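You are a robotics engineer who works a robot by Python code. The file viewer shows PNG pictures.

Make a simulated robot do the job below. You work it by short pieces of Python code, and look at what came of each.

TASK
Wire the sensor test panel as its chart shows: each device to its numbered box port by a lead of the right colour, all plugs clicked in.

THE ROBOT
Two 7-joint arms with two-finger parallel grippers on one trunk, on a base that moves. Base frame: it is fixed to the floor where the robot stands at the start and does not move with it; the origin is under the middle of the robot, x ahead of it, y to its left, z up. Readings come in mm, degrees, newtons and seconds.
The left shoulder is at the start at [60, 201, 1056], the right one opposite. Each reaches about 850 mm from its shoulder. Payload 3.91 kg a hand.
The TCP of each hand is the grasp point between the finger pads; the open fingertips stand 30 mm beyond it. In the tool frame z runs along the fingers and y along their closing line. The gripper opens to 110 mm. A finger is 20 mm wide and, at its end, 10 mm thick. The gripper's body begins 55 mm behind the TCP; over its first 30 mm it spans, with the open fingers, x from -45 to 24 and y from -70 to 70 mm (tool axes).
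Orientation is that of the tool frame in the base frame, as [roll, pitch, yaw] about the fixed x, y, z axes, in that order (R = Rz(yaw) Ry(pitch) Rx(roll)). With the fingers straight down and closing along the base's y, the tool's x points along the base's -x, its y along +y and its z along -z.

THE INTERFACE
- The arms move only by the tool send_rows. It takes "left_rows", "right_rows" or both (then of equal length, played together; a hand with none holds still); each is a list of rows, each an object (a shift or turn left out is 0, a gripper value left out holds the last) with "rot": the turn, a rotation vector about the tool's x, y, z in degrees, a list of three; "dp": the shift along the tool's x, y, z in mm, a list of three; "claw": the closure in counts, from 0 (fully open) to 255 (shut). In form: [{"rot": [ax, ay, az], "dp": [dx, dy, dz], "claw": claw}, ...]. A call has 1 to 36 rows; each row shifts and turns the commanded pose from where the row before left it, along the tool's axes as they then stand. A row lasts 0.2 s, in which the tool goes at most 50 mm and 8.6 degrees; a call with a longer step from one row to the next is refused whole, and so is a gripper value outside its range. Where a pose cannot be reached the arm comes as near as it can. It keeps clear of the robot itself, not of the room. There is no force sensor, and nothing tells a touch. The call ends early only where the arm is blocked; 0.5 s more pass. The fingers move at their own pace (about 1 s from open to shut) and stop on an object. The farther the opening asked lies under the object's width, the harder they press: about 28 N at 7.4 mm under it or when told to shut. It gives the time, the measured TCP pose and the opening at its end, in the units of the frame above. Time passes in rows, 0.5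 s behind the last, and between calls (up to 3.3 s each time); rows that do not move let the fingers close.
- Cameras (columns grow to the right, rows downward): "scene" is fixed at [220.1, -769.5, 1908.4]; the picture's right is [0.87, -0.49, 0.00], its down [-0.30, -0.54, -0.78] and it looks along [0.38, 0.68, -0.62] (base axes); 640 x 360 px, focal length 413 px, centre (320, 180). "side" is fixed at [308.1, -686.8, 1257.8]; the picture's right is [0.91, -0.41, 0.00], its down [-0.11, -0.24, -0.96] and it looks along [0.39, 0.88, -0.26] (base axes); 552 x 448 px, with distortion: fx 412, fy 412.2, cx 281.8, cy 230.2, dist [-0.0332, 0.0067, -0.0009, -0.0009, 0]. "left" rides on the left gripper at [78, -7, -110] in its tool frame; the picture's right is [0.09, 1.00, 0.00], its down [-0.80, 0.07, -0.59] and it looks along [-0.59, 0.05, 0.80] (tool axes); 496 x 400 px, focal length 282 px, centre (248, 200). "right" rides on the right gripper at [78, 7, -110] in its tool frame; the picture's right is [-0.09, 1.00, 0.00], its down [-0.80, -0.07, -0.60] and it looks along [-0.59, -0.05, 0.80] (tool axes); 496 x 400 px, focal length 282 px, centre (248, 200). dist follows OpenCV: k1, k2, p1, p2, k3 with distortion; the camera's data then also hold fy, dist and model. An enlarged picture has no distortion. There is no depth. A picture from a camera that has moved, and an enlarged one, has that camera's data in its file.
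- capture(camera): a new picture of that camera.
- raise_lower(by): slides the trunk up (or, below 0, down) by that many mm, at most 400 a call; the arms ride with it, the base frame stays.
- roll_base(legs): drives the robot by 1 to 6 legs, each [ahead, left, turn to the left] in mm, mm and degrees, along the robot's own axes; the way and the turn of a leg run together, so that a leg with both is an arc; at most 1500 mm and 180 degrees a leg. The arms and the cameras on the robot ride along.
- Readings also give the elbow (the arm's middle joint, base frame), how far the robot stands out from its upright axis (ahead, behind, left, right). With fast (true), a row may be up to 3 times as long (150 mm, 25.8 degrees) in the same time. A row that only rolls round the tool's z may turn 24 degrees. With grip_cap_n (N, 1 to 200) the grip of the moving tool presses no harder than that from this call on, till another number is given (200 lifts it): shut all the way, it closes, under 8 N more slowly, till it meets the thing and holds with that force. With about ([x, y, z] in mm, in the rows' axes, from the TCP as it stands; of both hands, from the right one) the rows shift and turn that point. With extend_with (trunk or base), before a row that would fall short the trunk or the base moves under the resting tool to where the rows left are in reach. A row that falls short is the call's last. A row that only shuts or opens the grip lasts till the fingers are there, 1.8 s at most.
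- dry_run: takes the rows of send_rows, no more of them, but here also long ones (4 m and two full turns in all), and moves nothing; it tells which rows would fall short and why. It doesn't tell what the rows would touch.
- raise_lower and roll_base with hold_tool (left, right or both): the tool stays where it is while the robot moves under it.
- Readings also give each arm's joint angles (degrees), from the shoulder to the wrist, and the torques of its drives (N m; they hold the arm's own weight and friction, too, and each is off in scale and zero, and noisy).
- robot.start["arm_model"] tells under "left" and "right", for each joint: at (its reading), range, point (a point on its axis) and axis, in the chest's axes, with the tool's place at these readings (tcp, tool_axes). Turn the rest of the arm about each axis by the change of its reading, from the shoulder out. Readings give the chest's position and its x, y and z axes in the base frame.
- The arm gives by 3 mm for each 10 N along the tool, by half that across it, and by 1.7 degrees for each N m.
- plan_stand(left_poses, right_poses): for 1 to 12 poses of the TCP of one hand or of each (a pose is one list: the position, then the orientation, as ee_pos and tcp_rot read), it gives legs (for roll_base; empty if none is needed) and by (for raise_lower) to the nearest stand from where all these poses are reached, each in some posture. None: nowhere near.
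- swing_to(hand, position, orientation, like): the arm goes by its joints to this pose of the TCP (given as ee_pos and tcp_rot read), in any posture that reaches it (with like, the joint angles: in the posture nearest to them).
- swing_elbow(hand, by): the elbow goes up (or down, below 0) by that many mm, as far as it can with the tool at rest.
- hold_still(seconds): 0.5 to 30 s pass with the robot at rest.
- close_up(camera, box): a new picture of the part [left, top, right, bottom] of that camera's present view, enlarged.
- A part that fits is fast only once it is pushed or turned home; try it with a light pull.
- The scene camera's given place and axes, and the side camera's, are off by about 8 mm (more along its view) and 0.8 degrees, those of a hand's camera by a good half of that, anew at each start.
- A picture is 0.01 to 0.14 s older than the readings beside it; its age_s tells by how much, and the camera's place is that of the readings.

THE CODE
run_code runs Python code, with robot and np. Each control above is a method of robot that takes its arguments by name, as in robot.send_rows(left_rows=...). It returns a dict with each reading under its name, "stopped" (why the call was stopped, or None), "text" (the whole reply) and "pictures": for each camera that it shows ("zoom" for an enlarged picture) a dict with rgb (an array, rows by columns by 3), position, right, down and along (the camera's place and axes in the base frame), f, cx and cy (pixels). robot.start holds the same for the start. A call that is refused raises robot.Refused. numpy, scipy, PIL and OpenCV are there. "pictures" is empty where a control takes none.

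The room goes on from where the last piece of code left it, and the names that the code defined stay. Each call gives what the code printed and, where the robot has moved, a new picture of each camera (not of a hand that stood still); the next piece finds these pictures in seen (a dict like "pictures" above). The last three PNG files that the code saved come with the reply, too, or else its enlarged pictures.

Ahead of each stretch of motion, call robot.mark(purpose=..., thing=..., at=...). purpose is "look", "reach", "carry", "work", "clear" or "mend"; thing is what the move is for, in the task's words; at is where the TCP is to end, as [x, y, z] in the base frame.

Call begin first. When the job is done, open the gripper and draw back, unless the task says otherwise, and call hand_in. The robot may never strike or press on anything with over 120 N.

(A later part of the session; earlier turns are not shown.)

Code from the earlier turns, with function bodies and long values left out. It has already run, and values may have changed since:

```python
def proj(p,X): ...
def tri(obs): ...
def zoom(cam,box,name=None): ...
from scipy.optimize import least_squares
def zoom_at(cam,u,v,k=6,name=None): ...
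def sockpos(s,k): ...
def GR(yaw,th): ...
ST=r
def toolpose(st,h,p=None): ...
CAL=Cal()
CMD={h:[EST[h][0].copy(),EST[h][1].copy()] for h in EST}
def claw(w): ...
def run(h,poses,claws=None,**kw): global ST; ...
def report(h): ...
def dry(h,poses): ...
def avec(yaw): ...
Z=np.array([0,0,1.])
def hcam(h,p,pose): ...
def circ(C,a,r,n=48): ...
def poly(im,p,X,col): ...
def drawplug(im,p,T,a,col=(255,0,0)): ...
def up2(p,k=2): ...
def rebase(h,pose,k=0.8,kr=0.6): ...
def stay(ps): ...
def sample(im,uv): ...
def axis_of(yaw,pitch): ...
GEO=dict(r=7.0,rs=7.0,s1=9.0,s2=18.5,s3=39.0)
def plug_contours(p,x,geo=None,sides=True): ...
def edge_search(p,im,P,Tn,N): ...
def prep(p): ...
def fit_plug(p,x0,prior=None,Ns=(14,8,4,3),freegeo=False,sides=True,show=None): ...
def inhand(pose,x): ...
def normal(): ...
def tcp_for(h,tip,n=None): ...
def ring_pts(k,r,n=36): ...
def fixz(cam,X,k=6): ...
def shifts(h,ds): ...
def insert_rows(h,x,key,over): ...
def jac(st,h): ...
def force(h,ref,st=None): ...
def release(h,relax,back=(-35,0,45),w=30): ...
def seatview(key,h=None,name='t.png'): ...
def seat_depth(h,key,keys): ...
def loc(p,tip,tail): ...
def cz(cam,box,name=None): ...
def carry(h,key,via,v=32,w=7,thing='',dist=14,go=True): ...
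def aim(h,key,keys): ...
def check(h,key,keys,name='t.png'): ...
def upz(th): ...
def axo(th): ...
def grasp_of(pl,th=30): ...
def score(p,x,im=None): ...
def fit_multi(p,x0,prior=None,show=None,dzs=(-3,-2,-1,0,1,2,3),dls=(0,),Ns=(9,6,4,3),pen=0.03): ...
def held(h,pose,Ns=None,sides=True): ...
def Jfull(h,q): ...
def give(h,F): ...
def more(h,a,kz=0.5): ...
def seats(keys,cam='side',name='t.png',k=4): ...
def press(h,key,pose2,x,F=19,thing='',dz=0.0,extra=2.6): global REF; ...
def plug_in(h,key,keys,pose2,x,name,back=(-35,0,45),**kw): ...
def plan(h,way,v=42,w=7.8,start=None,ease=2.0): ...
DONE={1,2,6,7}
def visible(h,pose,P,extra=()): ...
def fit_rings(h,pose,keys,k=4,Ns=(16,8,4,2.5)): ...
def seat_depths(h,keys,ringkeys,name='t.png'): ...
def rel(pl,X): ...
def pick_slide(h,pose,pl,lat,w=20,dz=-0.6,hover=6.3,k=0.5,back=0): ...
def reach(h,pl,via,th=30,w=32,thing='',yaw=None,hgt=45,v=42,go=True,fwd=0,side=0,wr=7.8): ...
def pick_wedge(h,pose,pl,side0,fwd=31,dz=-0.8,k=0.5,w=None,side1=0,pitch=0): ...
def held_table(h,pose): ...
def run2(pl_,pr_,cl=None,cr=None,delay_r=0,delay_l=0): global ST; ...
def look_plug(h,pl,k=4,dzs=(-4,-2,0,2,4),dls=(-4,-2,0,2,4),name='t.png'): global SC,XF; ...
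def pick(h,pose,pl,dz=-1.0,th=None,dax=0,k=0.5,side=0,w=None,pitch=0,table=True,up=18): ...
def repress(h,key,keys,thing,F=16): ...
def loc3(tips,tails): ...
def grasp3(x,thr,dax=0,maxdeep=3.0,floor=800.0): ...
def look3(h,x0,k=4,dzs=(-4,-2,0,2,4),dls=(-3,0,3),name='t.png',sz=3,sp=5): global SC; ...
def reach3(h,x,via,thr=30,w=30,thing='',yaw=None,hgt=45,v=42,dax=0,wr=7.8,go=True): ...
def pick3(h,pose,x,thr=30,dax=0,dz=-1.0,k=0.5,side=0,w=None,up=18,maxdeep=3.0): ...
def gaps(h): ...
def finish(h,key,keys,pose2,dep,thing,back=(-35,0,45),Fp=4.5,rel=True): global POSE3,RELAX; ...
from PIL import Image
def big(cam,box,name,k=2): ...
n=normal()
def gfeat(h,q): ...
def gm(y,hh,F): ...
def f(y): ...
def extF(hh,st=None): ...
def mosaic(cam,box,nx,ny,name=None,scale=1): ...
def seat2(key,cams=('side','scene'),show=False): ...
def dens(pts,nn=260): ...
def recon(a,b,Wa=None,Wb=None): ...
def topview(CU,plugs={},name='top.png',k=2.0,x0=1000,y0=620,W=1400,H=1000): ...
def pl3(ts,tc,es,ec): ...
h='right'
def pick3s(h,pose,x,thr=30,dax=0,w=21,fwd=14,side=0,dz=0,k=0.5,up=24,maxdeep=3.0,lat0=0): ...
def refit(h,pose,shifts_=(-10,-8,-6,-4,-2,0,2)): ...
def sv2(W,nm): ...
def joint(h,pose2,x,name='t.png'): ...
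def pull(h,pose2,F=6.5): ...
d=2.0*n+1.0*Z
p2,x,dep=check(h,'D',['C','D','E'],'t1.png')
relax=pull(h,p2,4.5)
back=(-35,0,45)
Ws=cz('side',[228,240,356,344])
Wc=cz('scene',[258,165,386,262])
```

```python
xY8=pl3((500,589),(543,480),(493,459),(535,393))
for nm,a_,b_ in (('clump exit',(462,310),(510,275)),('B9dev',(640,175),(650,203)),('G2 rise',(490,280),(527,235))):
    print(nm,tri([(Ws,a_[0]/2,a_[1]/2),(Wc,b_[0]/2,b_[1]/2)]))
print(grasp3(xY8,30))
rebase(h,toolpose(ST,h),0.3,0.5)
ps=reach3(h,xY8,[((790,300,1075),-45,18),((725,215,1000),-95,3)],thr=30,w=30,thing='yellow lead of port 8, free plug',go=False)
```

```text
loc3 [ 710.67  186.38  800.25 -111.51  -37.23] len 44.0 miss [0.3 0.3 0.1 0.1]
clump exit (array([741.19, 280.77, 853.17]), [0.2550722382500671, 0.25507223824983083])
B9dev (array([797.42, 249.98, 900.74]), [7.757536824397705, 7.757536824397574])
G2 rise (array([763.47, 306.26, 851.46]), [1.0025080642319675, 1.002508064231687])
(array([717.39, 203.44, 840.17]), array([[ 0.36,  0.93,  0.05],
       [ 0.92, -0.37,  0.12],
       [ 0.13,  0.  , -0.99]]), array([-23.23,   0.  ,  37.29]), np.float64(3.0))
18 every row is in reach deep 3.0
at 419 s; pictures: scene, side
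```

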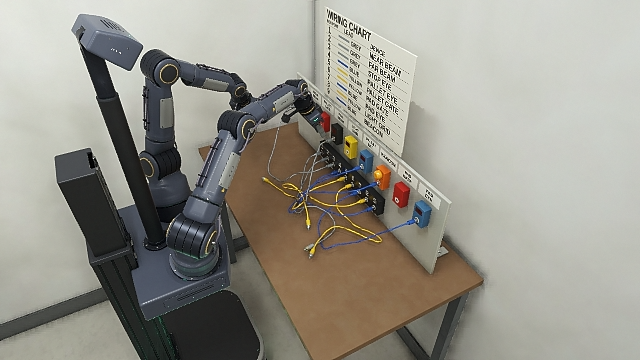

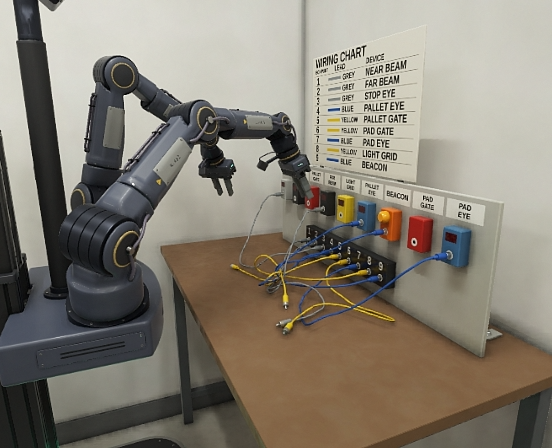

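```python
def fitN(pics,x0,prior=None,name='t.png',Ns=(8,5,3,2)):
    ims=[prep(p) for p in pics]; y=np.array(x0,float)
    for N in Ns:
        D=[]
        for p,im in zip(pics,ims):
            P,Tn,I=plug_contours(p,y,GEO,True); E,nn,gs=edge_search(p,im,P,Tn,N); D.append((E,nn,np.clip(gs/10,0.15,1)))
        def f(y): return np.concatenate([((proj(p,plug_contours(p,y,GEO,True)[0])-E)*nn).sum(1)*wt/0.5 for p,(E,nn,wt) in zip(pics,D)]+([np.array(prior(y))] if prior else []))
        y=least_squares(f,y,loss='cauchy').x
    out=[]
    for p in pics:
        q=up2(p,2); s=q['rgb'].copy(); drawplug(s,q,y[:3],axis_of(y[3],y[4])); u,v=proj(q,y[:3]-24*axis_of(y[3],y[4])).astype(int); out.append(np.pad(s,((300,300),(300,300),(0,0)))[v+50:v+550,u+80:u+520])
    Image.fromarray(np.hstack(out)).save(name); print('fitN',y,[round(score(p,y,im),1) for p,im in zip(pics,ims)]); return y
M=xY8[:3]-24*axis_of(*xY8[3:]); FX=[fixz('side',M),fixz('scene',M)]
xY8b=fitN(FX,xY8,name='t1.png')
pose,x=reach3(h,xY8b,[((790,300,1075),-45,18),((725,215,1000),-95,5)],thr=30,w=30,thing='yellow lead of port 8, free plug')
```

```text
fitN [ 709.86  184.35  801.93 -111.78  -28.96] [18.3, 18.2]
18 every row is in reach deep 3.0
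right t 423.6 cmd [718.73 206.54 883.79] [-111.78    1.04] meas-cmd [ 0.12 -0.61 -0.07] [ 0.06 -0.2  -0.  ] gap 30.5 
   q [-45.3, 55.3, -46.1, 96.2, 22.3, 46.6, 108.4] tq [-4.8, -12.81, -1.93, -4.23, -0.11, 0.07, 0.03] chest z 1056.6
plug [ 709.43  184.27  801.15 -111.97  -30.27] 0.28 score 18.3 was [ 709.86  184.35  801.93 -111.78  -28.96]
at 424 s; pictures: scene, right, side, t1.png, t.png
```

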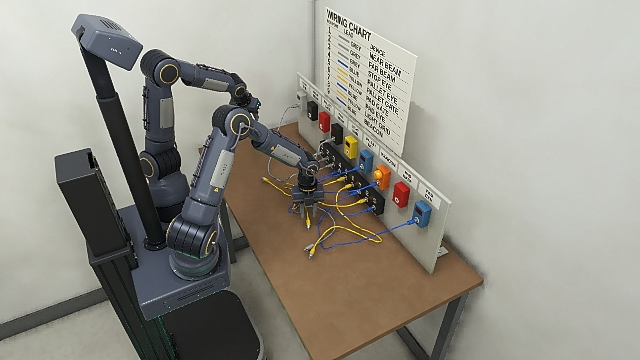

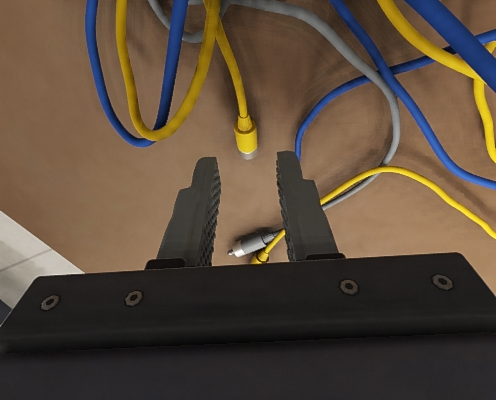

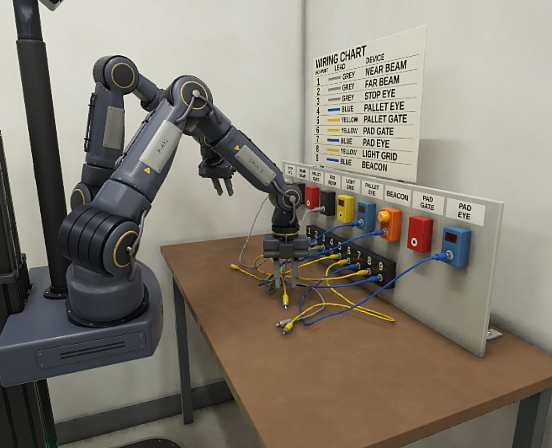

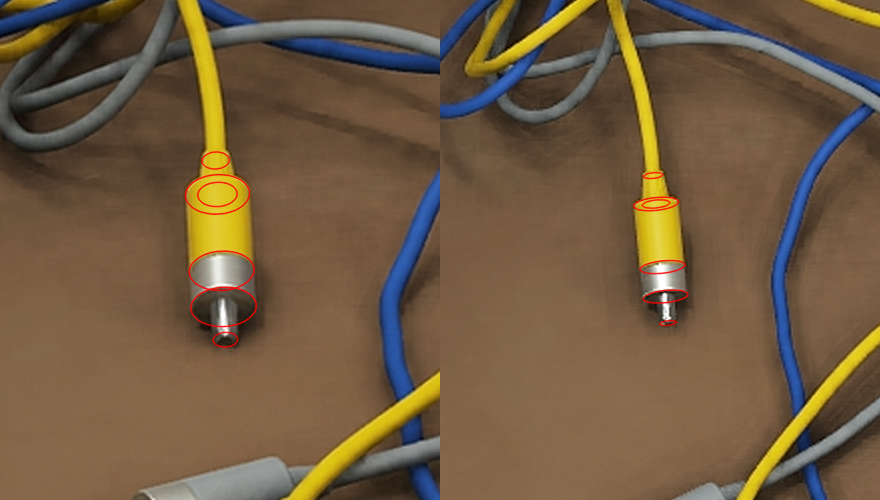

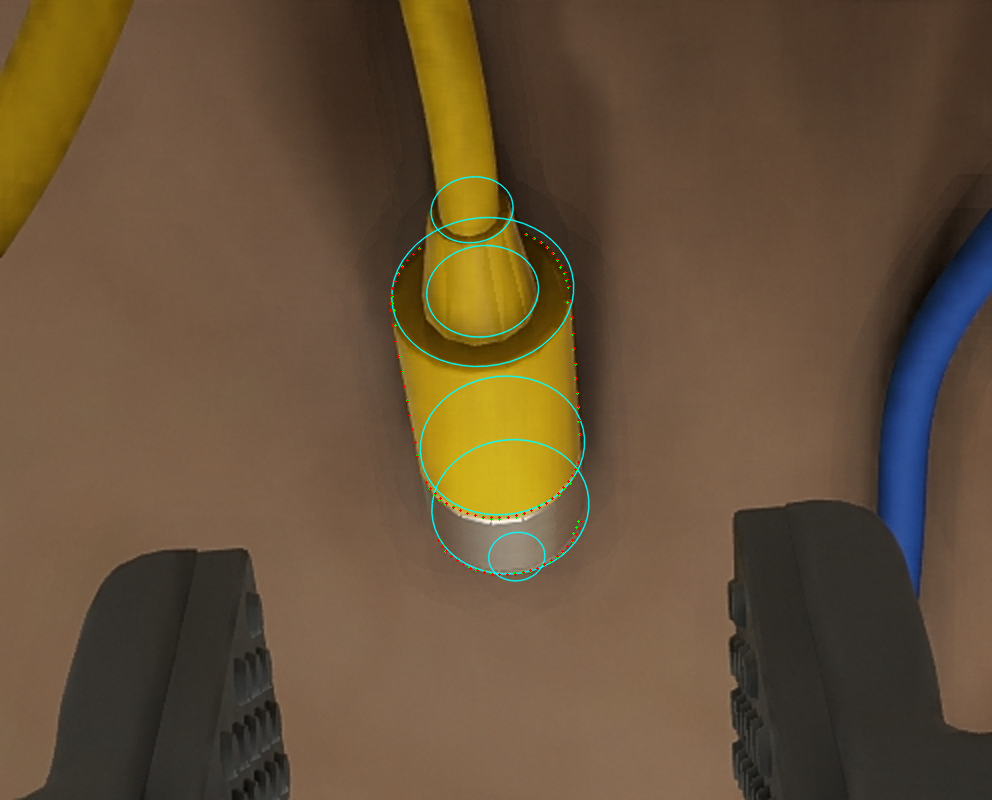

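```python
x[2]+=0.5
ok=pick3(h,pose,x,30,0,w=25); print(ok); gaps(h)
if ok:
    ps=plan(h,[(np.array([700,170,880.]),-108,3),(np.array([685,140,960.]),-85,14),(np.array([725,185,1030.]),-50,24)],v=26,w=7.5,ease=2); print(len(ps),dry(h,ps))
    robot.mark(purpose='carry',thing='yellow lead of port 8 to LIGHT GRID',at=[895.,309.,1021.])
    run(h,ps); print(extF(h)[0])
    Ws=cz('side',[228,200,376,344]); Wc=cz('scene',[258,150,386,262]); sv2(Ws,'z1.png'); sv2(Wc,'z2.png')
```

```text
right t 425.6 cmd [718.06 205.65 838.05] [-111.97   -0.27] meas-cmd [ 1.43  1.13 -0.97] [-0.06  0.09 -0.18] gap 12.9 
   q [-40.9, 59.6, -42.1, 96.8, 25.5, 40.0, 106.2] tq [-5.15, -14.1, -1.79, -3.67, -0.07, 0.02, 0.01] chest z 1056.6
held [ 709.72  184.26  800.9  -112.08  -29.55] 0.5 (array([-24.34,   0.01,  35.54]), array([-0.87,  0.  ,  0.49])) planned (array([-23.23,   0.  ,  37.29]), array([-0.87, -0.  ,  0.5 ])) deep 3.0
True
front corner gap 6.4 gap at lamp height 20.9
13 every row is in reach
right t 429.4 cmd [ 725.  185. 1030.] [-50.  24.] meas-cmd [-1.32 -0.04  0.54] [ 0.02  0.11 -0.28] gap 12.8 
   q [-62.9, 40.6, -52.2, 97.1, -12.9, 52.8, 74.5] tq [-4.26, -10.13, -1.74, -5.5, -0.43, -0.01, 0.08] chest z 1056.6
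[-0.62 -0.07  0.86]
at 429 s; pictures: scene, right, side, held.png, z1.png, z2.png
```

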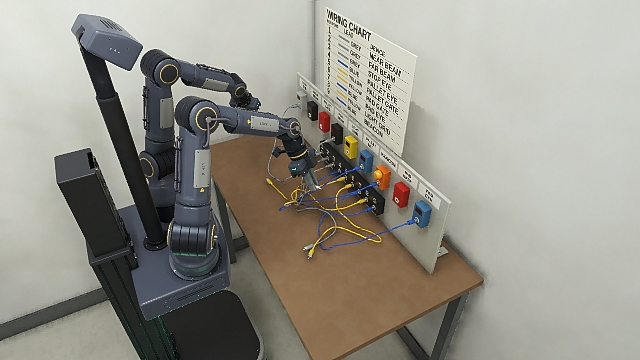

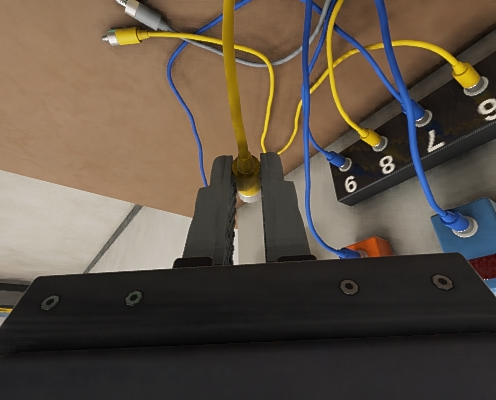

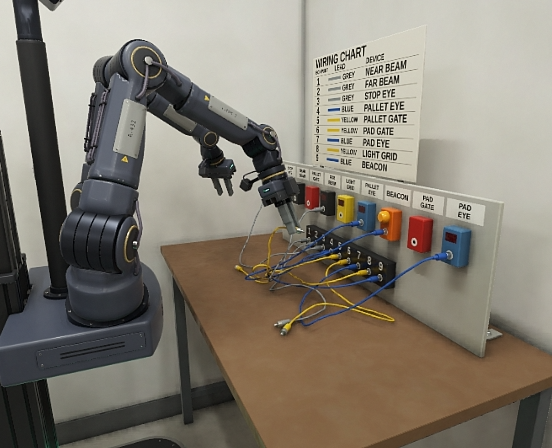

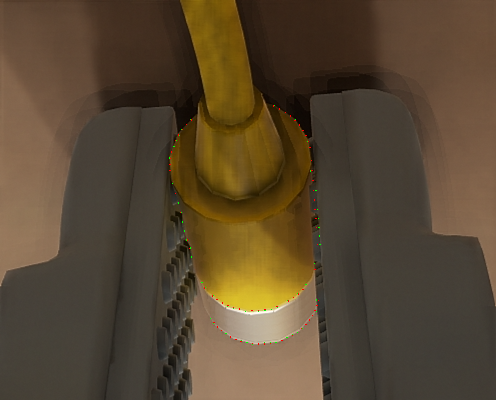

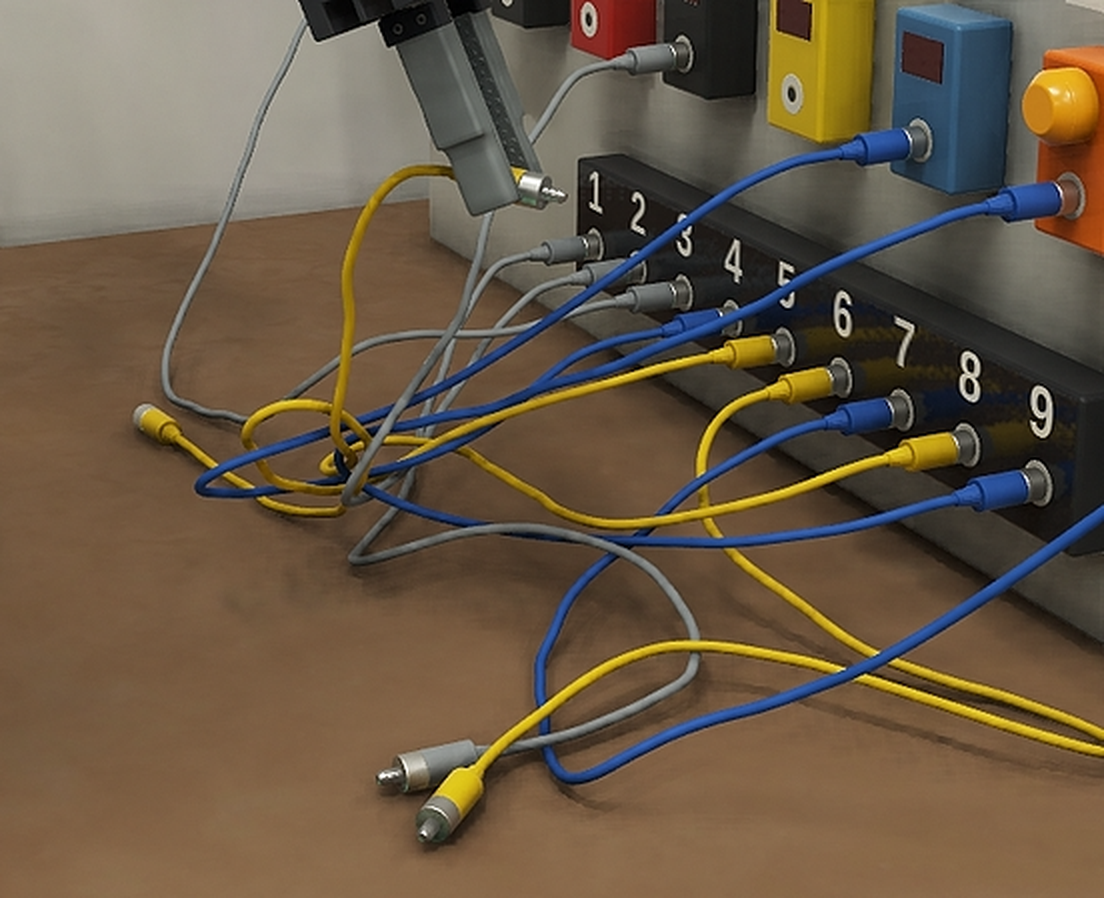

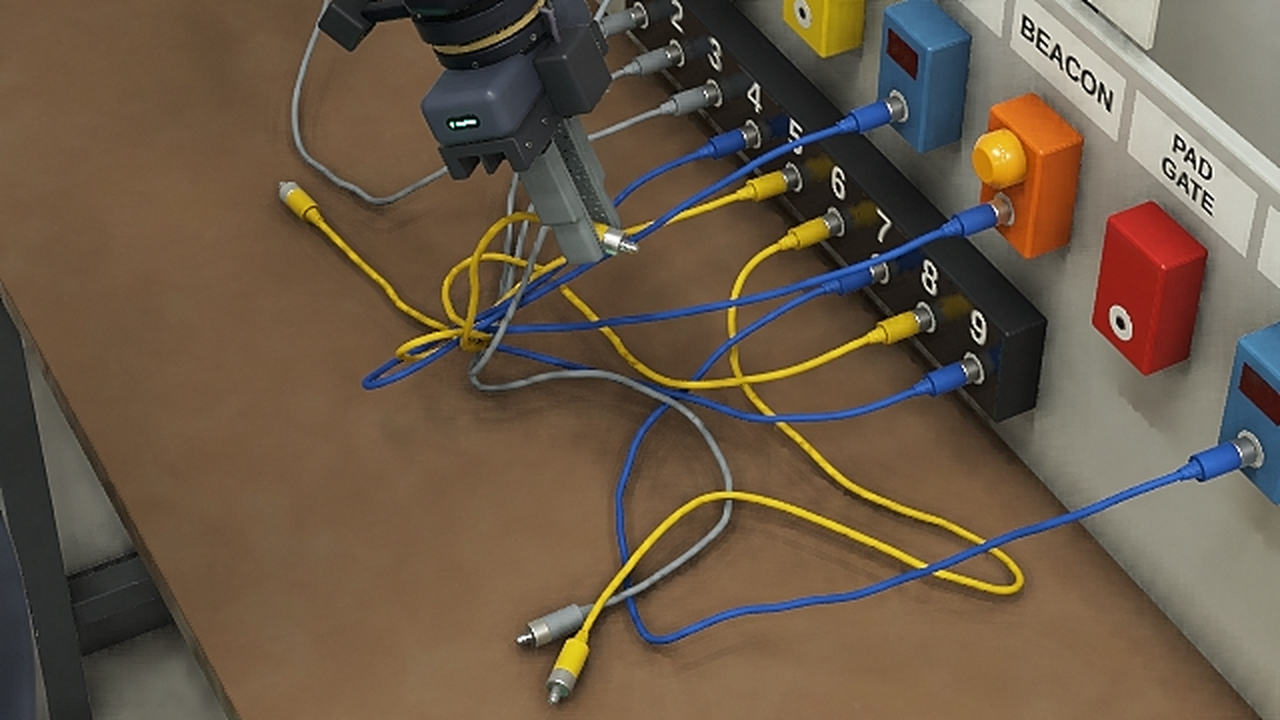

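```python
ps=carry(h,'E',[((805,278,1052),-14,29)],v=26,w=7,thing='yellow lead of port 8 to LIGHT GRID'); print(extF(h)[0])
pose2,x=aim(h,'E',['D','E','F'])
def joint(h,pose2,x,name='t1.png',key=None):
    full=hcam(h,zoom(h,[0,0,496,400]),pose2); A=axis_of(x[3],x[4]); p=hcam(h,zoom_at(h,*proj(full,x[:3]-27*A),5),pose2); pim=prep(p)
    q=fixz('side',x[:3]-15*A); qim=prep(q); cam=np.array(p['position']); u=x[:3]-20*A-cam; u/=np.linalg.norm(u); res=[]
    for s in np.arange(-4.5,4.6,0.5):
        T=x[:3]+s*u
        xx,rms=fit_plug(p,np.r_[T,x[3:]],prior=lambda y:[(y[:3]-T)@u/0.02],Ns=(6,3)); a=axis_of(xx[3],xx[4])
        v=xx[:3]-np.array(q['position']); v/=np.linalg.norm(v); e=np.cross(a,v); e/=np.linalg.norm(e); sc=0
        for sg in (1,-1):
            for s0,s1,r in ((2.5,6.0,3.0),(9.3,12.0,7.0)):
                ss=np.linspace(s0,s1,8)[:,None]; Pi=xx[:3]-ss*a+sg*e*(r-0.45); Po=xx[:3]-ss*a+sg*e*(r+0.45)
                sc+=np.linalg.norm(sample(qim,proj(q,Pi))-sample(qim,proj(q,Po)),axis=-1).mean()
        res.append((sc,s,xx))
    print([(float(r[1]),int(r[0])) for r in res]); xx=max(res,key=lambda r:r[0])[2]
    qq=up2(q,4); s=qq['rgb'].copy(); drawplug(s,qq,xx[:3],axis_of(xx[3],xx[4])); uu,vv=proj(qq,xx[:3]-10*A).astype(int); Image.fromarray(s[vv-200:vv+200,uu-400:uu+400]).save(name)
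    if key is not None: d=xx[:3]-sockpos(CAL.SP,key); print('joint',round(d@n,2),d-(d@n)*n,xx[3:],inhand(pose2,xx)[0])
    return xx
x1=joint(h,pose2,x,key='E')
Ws=cz('side',[228,200,376,344]); sv2(Ws,'z1.png')
```

```text
13 every row is in reach
right t 432.6 cmd [ 891.11  310.   1019.36] [-0.75 29.36] meas-cmd [-0.88  0.51  0.51] [0.12 0.03 0.09] gap 12.8 
   q [-39.1, 55.2, -25.8, 64.0, -12.6, 45.0, 30.4] tq [-6.28, -17.56, -0.45, -6.62, -0.28, -0.62, 0.09] chest z 1056.6
[0.21 0.26 0.79]
rings: d [ 0.    0.   -0.01 -0.98  0.17 -0.45] med res px 0.05 n {'D': 23, 'E': 8, 'F': 16}
tip depth -14.73 lat [ 0.    0.3  -0.93] yaw,pitch [-1.15 -0.3 ] rms 0.51 
  inhand [-24.41  -0.26  35.81] was [-24.34   0.01  35.54] pose-cmd [-0.9   0.54 -0.97]
[(-4.5, 30), (-4.0, 42), (-3.5, 47), (-3.0, 50), (-2.5, 66), (-2.0, 99), (-1.5, 147), (-1.0, 209), (-0.5, 250), (0.0, 247), (0.5, 219), (1.0, 173), (1.5, 128), (2.0, 88), (2.5, 74), (3.0, 69), (3.5, 65), (4.0, 67), (4.5, 62)]
joint -15.23 [ 0.    0.31 -0.8 ] [-1.2  -0.61] [-24.04  -0.25  35.46]
at 433 s; pictures: scene, right, side, t.png, t1.png, z1.png
```

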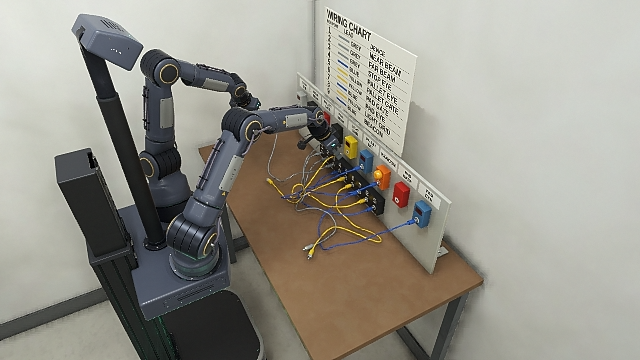

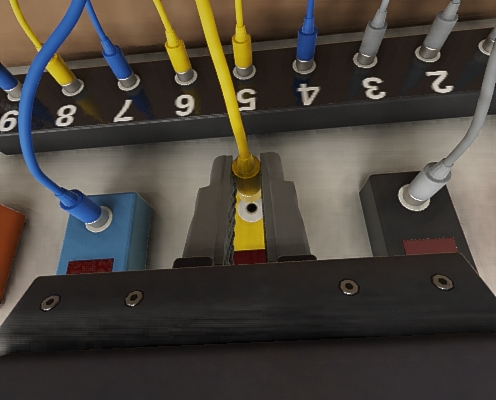

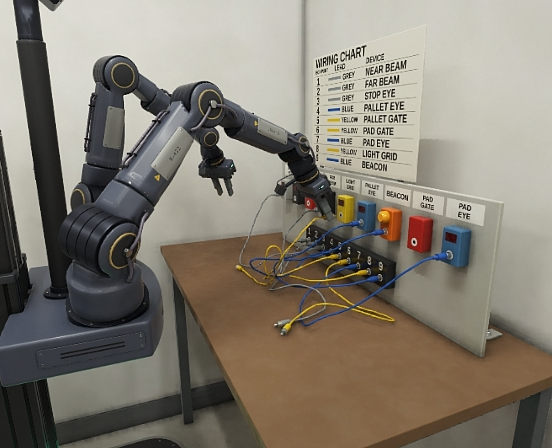

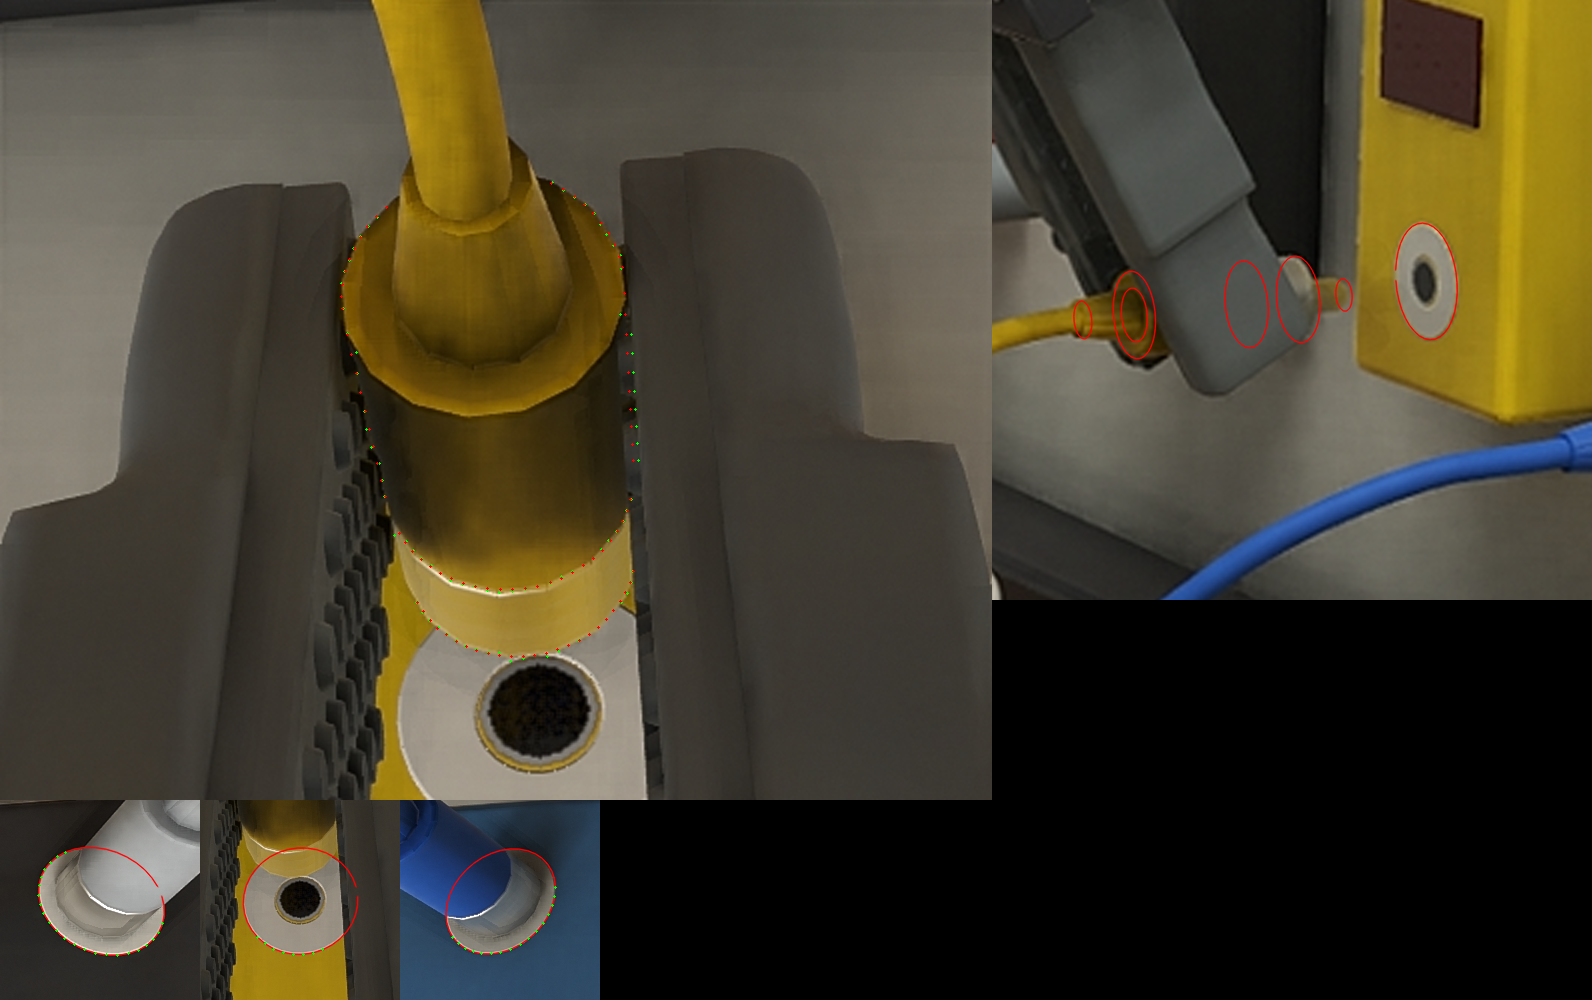

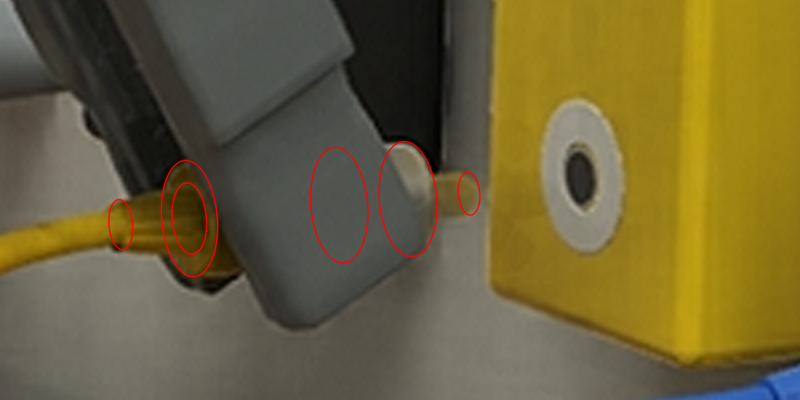

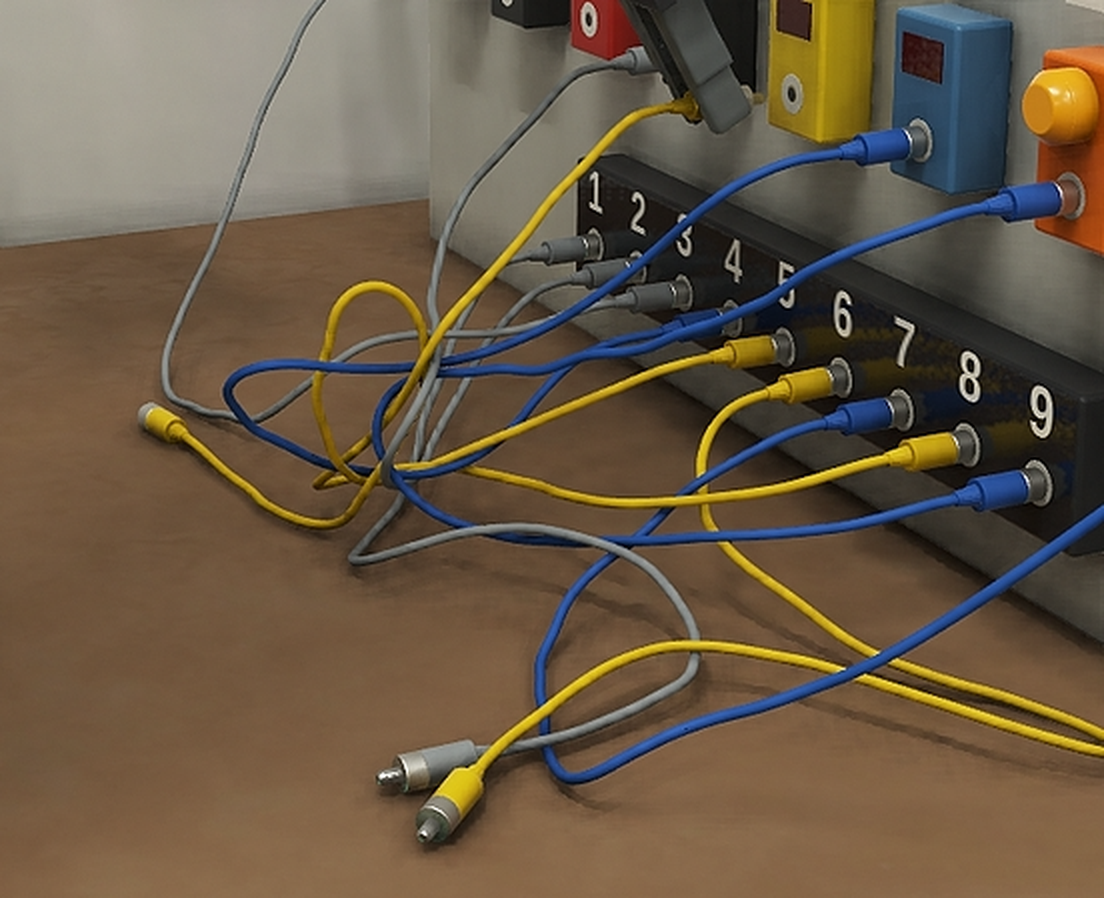

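```python
ok,pose2,dep=plug_in(h,'E',['D','E','F'],pose2,x1,'yellow plug in LIGHT GRID',extra=2.2); print(ok,dep)
if ok: DONE.add('E')
```

```text
give [6.29 0.65 4.2 ]
right t 434.7 cmd [ 922.62  310.64 1023.6 ] [-0.75 29.36] meas-cmd [-5.67 -0.64 -3.2 ] [-0.23  1.34 -0.28] gap 12.8 
   q [-35.2, 59.8, -24.0, 53.5, -11.2, 51.1, 27.7] tq [-5.41, -20.48, -1.16, -13.01, -0.99, -4.24, -0.06] chest z 1054.6
rings: d [-0.02 -0.    0.04 -1.59  0.1  -0.02] med res px 0.23 n {'D': 23, 'E': 6, 'F': 16}
depth if centred 8.75 | raw 9.01 lat [ 0.    0.03 -0.13] yaw,pitch [-1.45 -1.88] rms 0.48 
  inhand [-23.96  -0.23  35.37] was [-24.04  -0.25  35.46] pose-cmd [-7.62 -0.43 -3.93] force (array([15.97,  3.5 ,  3.6 ]), 18.8)
right t 435.6 cmd [ 912.07  309.94 1018.01] [-0.75 29.36] meas-cmd [2.98 0.37 0.77] [ 0.08 -0.48 -0.09] gap 12.8 
   q [-36.4, 58.3, -24.8, 57.3, -12.0, 47.2, 28.8] tq [-7.18, -15.31, 0.56, -4.55, 0.25, 0.5, 0.03] chest z 1055.6
pull force [-4.39  0.79 -2.47]
rings: d [-0.02 -0.01  0.01 -0.35 -0.08  0.36] med res px 0.23 n {'D': 23, 'E': 6, 'F': 16}
depth if centred 8.82 | raw 9.3 lat [-0.   -0.02 -0.22] yaw,pitch [-1.13  0.28] rms 0.45 
  inhand [-24.21  -0.18  35.49] was [-24.04  -0.25  35.46] pose-cmd [ 2.32 -0.04  0.57] force (array([-5.23,  0.53, -2.21]), -6.7)
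right t 437.2 cmd [ 879.05  309.98 1063.81] [-0.75 29.36] meas-cmd [0.69 1.02 2.66] [-0.08  0.18 -0.11] gap 29.9 
   q [-41.2, 51.2, -25.9, 62.5, -13.1, 51.0, 30.0] tq [-5.13, -15.37, -0.06, -6.93, -0.21, -0.34, -0.03] chest z 1055.8
rings: d [-0.02 -0.   -0.01 -1.39  0.66 -0.32] med res px 0.22 n {'D': 23, 'E': 25, 'F': 19}
socket E depth 8.42 yaw,pitch [-0.89 -0.16] rms 0.47
True 8.751724245901343
at 437 s; pictures: scene, right, side, t1.png, t2.png, t3.png
```

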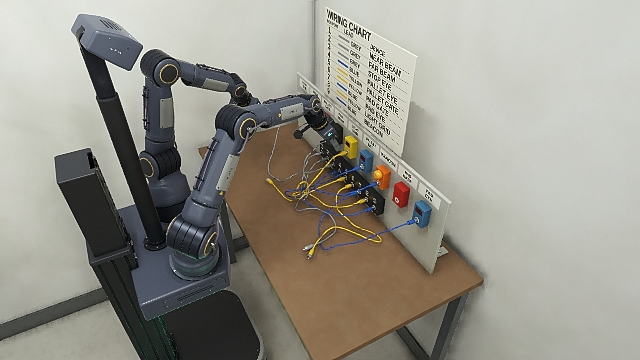

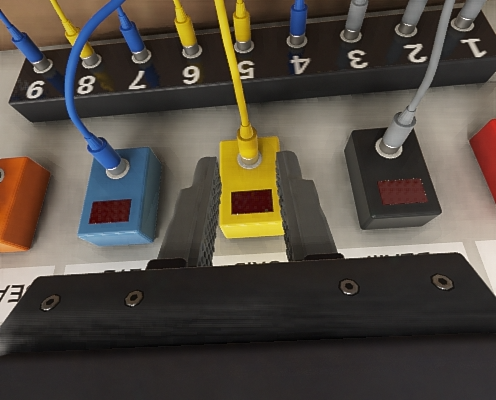

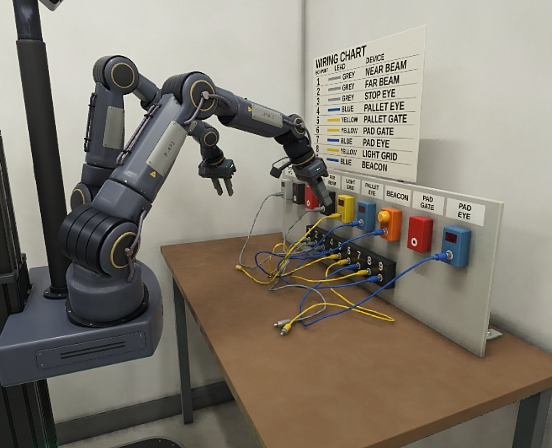

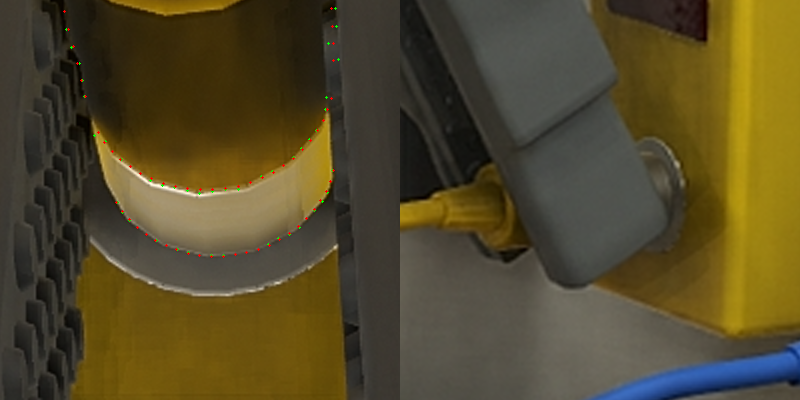

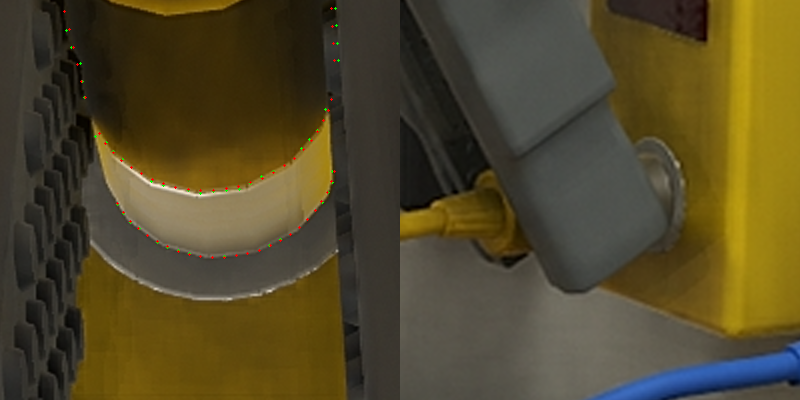

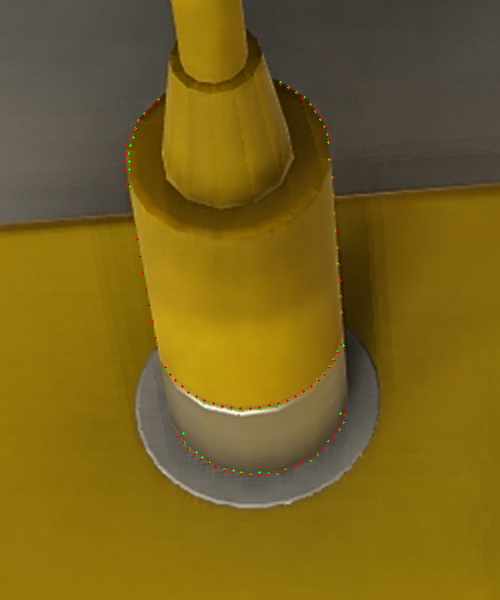

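```python
Ws=cz('side',[228,240,356,344]); Wc=cz('scene',[258,165,386,262]); sv2(Ws,'z1.png'); sv2(Wc,'z2.png'); big('scene',[276,172,340,212],'z3.png')
```

```text
at 437 s; pictures: z1.png, z2.png, z3.png
```

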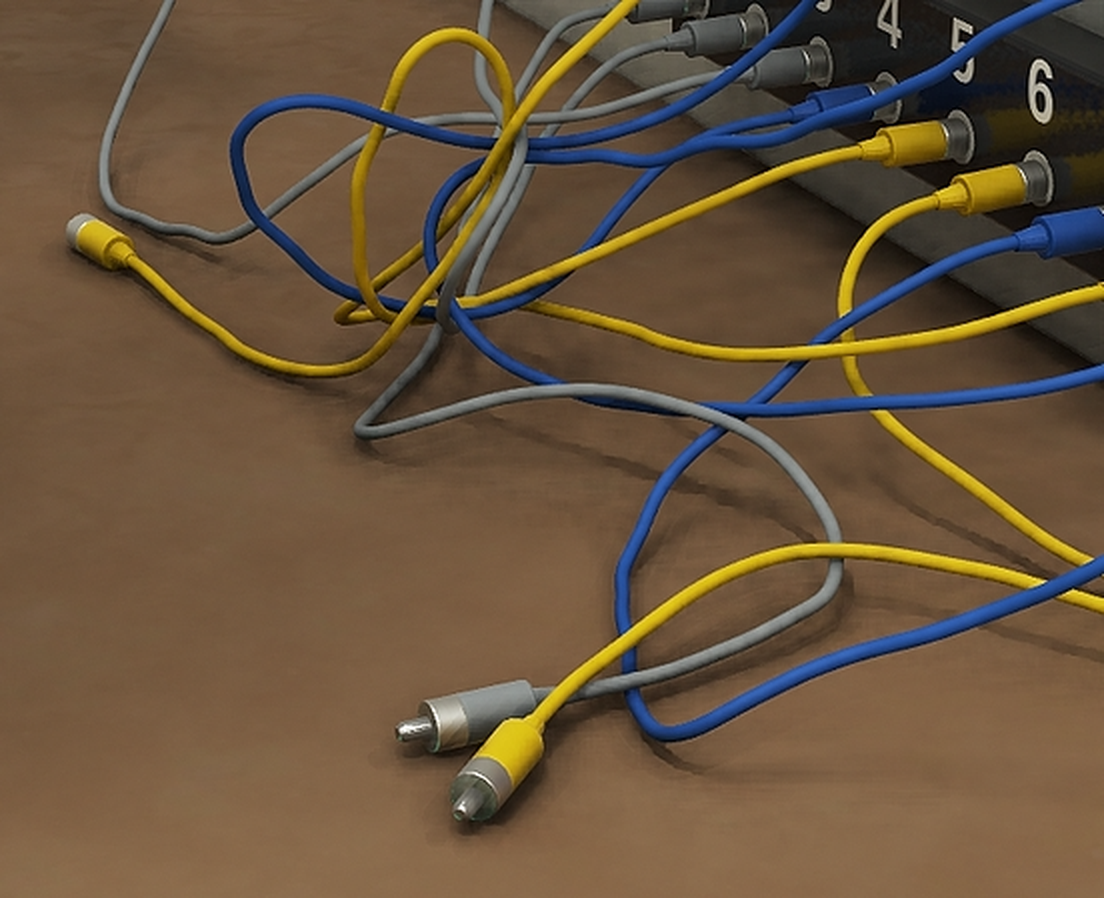

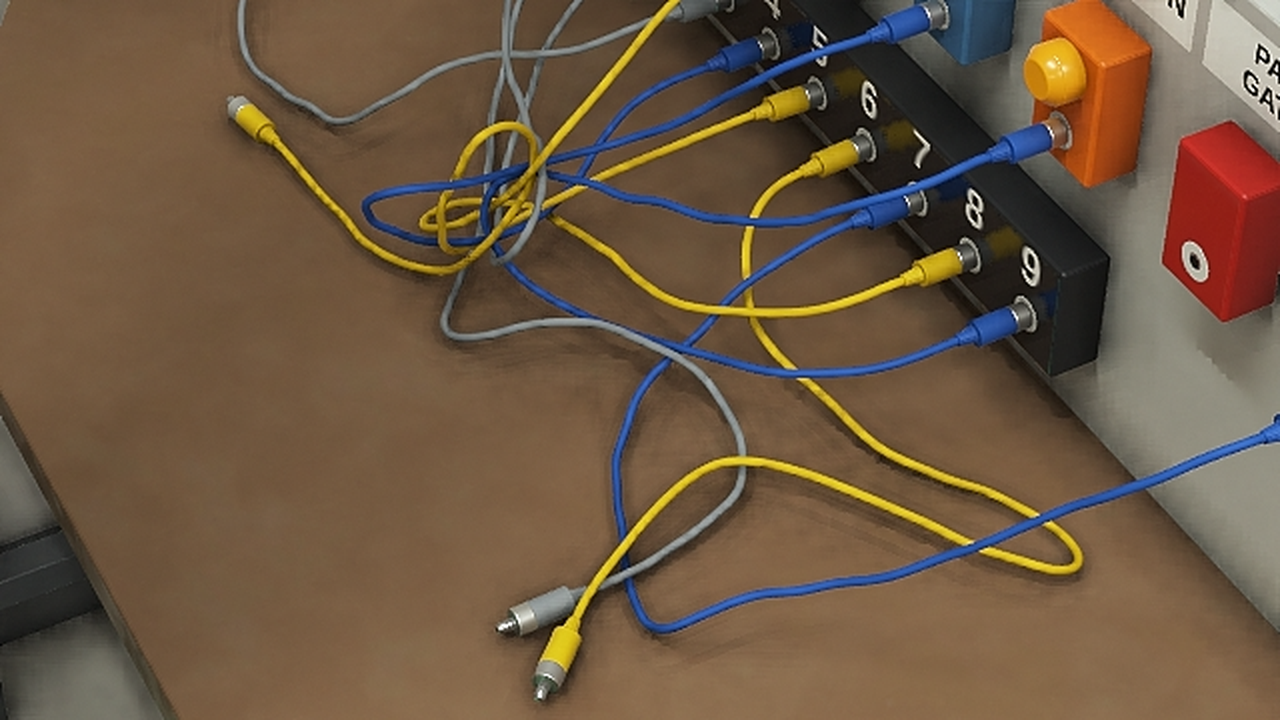

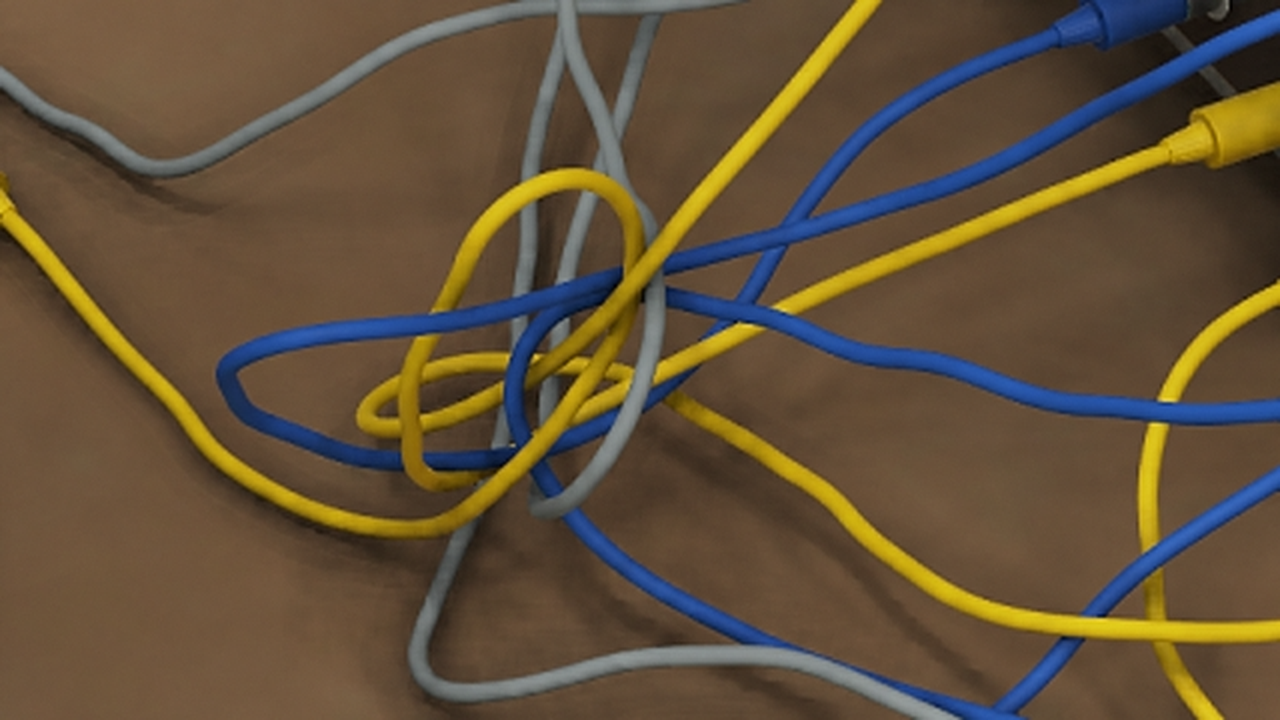

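```python
def fit2(x0,name): M=x0[:3]-24*axis_of(*x0[3:]); return fitN([fixz('side',M),fixz('scene',M)],x0,name=name)
xY6=fit2(pl3((462,814),(540,696),(540,718),(577,617)),'t1.png')
xG1=fit2(pl3((399,735),(499,628),(549,696),(585,594)),'t2.png')
x0=pl3((68,222),(231,100),(133,261),(276,141)); xY5=fit2(x0,'t3.png')
for s in (9,15,25,39,48): 
    X=xG1[:3]-s*axis_of(*xG1[3:]); d=X-xY6[:3]; print(s,round(d@avec(xY6[3]),1),round(d@avec(xY6[3]+90),1),X[2])
```

```text
loc3 [ 642.95   62.25  805.15 -140.23   -6.67] len 47.2 miss [0.1 0.1 0.3 0.3]
fitN [ 641.01   58.72  807.81 -136.29    0.56] [18.2, 18.7]
loc3 [643.26 108.69 805.37 175.02  -5.37] len 44.0 miss [0.2 0.2 0.8 0.8]
fitN [643.32 105.63 807.92 182.32   1.41] [14.9, 16.2]
loc3 [689.89 536.29 810.33 103.52   4.59] len 43.8 miss [1.  1.  0.2 0.2]
fitN [692.46 538.82 807.06  98.43   0.28] [19.2, 19.7]
9 -40.8 -26.4 807.6931337938303
15 -45.3 -22.4 807.5451454332976
25 -52.8 -15.8 807.2984981657435
39 -63.3 -6.5 806.9531919911675
48 -70.1 -0.6 806.7312094503687
at 437 s; pictures: t1.png, t2.png, t3.png
```

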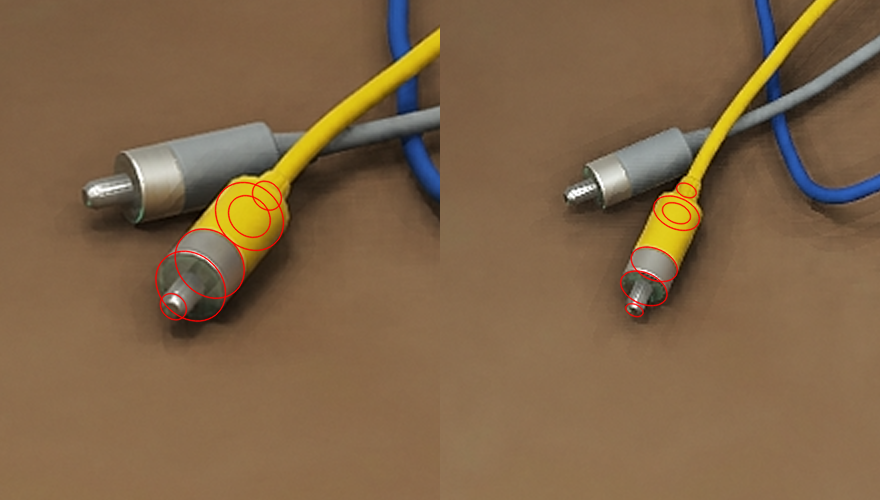

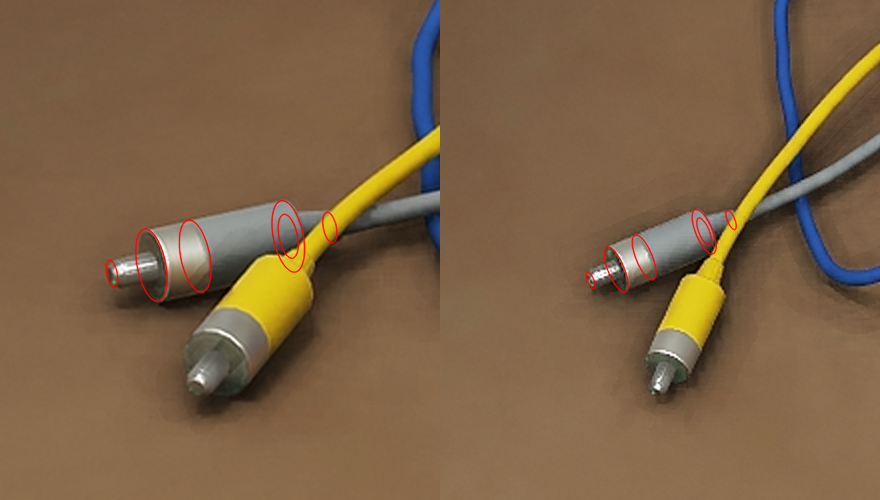

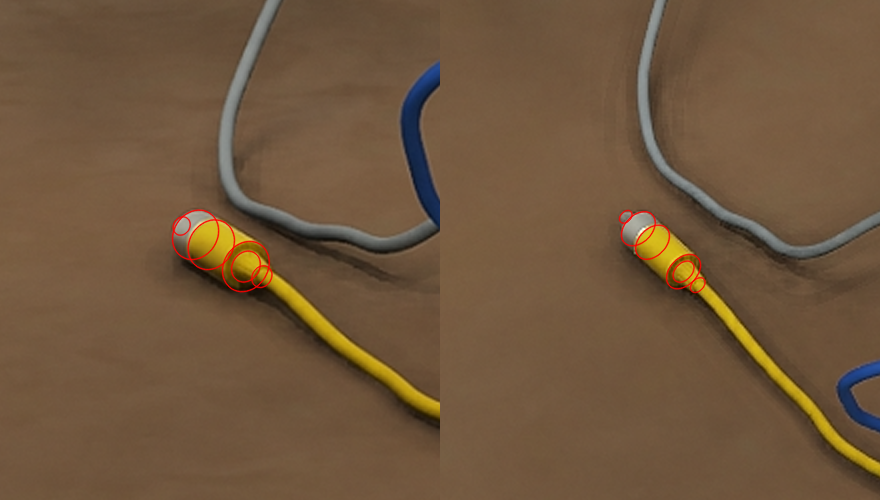

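```python
for nm,a_,b_ in (('B4 apex',(238,160),(368,208)),('B4 top',(315,101),(420,187)),('Y5 top',(455,35),(505,127)),('Y8 loop',(342,317),(424,222)),('Y5 low',(330,370),(450,270)),('G1 corner',(362,430),(447,325)),('hook',(515,150),(540,172)),('G2 hook',(447,325),(500,262))):
    print(nm,tri([(Ws,a_[0]/2,a_[1]/2),(Wc,b_[0]/2,b_[1]/2)]))
plY6=np.array([xY6[0],xY6[1],xY6[3]]); plY5=np.array([xY5[0],xY5[1],xY5[3]])
for th in (30,22):
    g=grasp_of(plY5,th); print(th,g,g+GR(plY5[2],th)@np.array([78,-7,-110.]))
for hh in ('left','right'): rebase(hh,toolpose(ST,hh),0.3,0.5)
gL=grasp_of(plY5,22); gR=grasp_of(plY6,30)
pl_=plan('left',[(np.array([695,560,990.]),85,24),(gL+45*Z,plY5[2],22)],v=30,w=6,ease=2.5)
pr=plan('right',[(np.array([780,200,1065.]),-50,30),(np.array([690,105,985.]),-112,30),(gR+45*Z,plY6[2],30)],v=42,w=7.8,ease=2.5)
print(len(pl_),len(pr))
```

```text
B4 apex (array([676.33, 308.38, 904.45]), [0.3716311410116953, 0.3716311410115238])
B4 top (array([694.18, 284.81, 928.35]), [0.9715824195169656, 0.9715824195166961])
Y5 top (array([745.22, 292.02, 941.47]), [1.1056498024049355, 1.1056498024049752])
Y8 loop (array([737.57, 375.99, 818.5 ]), [0.13925228196411582, 0.13925228196421674])
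Y5 low (array([726.53, 339.41, 815.08]), [7.576086909666471, 7.576086909666419])
G1 corner (array([717.82, 309.8 , 805.07]), [0.16541040692811665, 0.16541040692800404])
hook (array([768.64, 298.95, 897.8 ]), [0.45791043607770954, 0.4579104360776383])
G2 hook (array([748.58, 308.35, 837.35]), [0.7849199564644113, 0.7849199564643615])
30 [698.15 500.47 830.78] [723.04 380.28 887.04]
22 [697.68 503.59 831.36] [721.26 392.32 904.13]
14 20
at 437 s; pictures: none, as the robot has not moved
```

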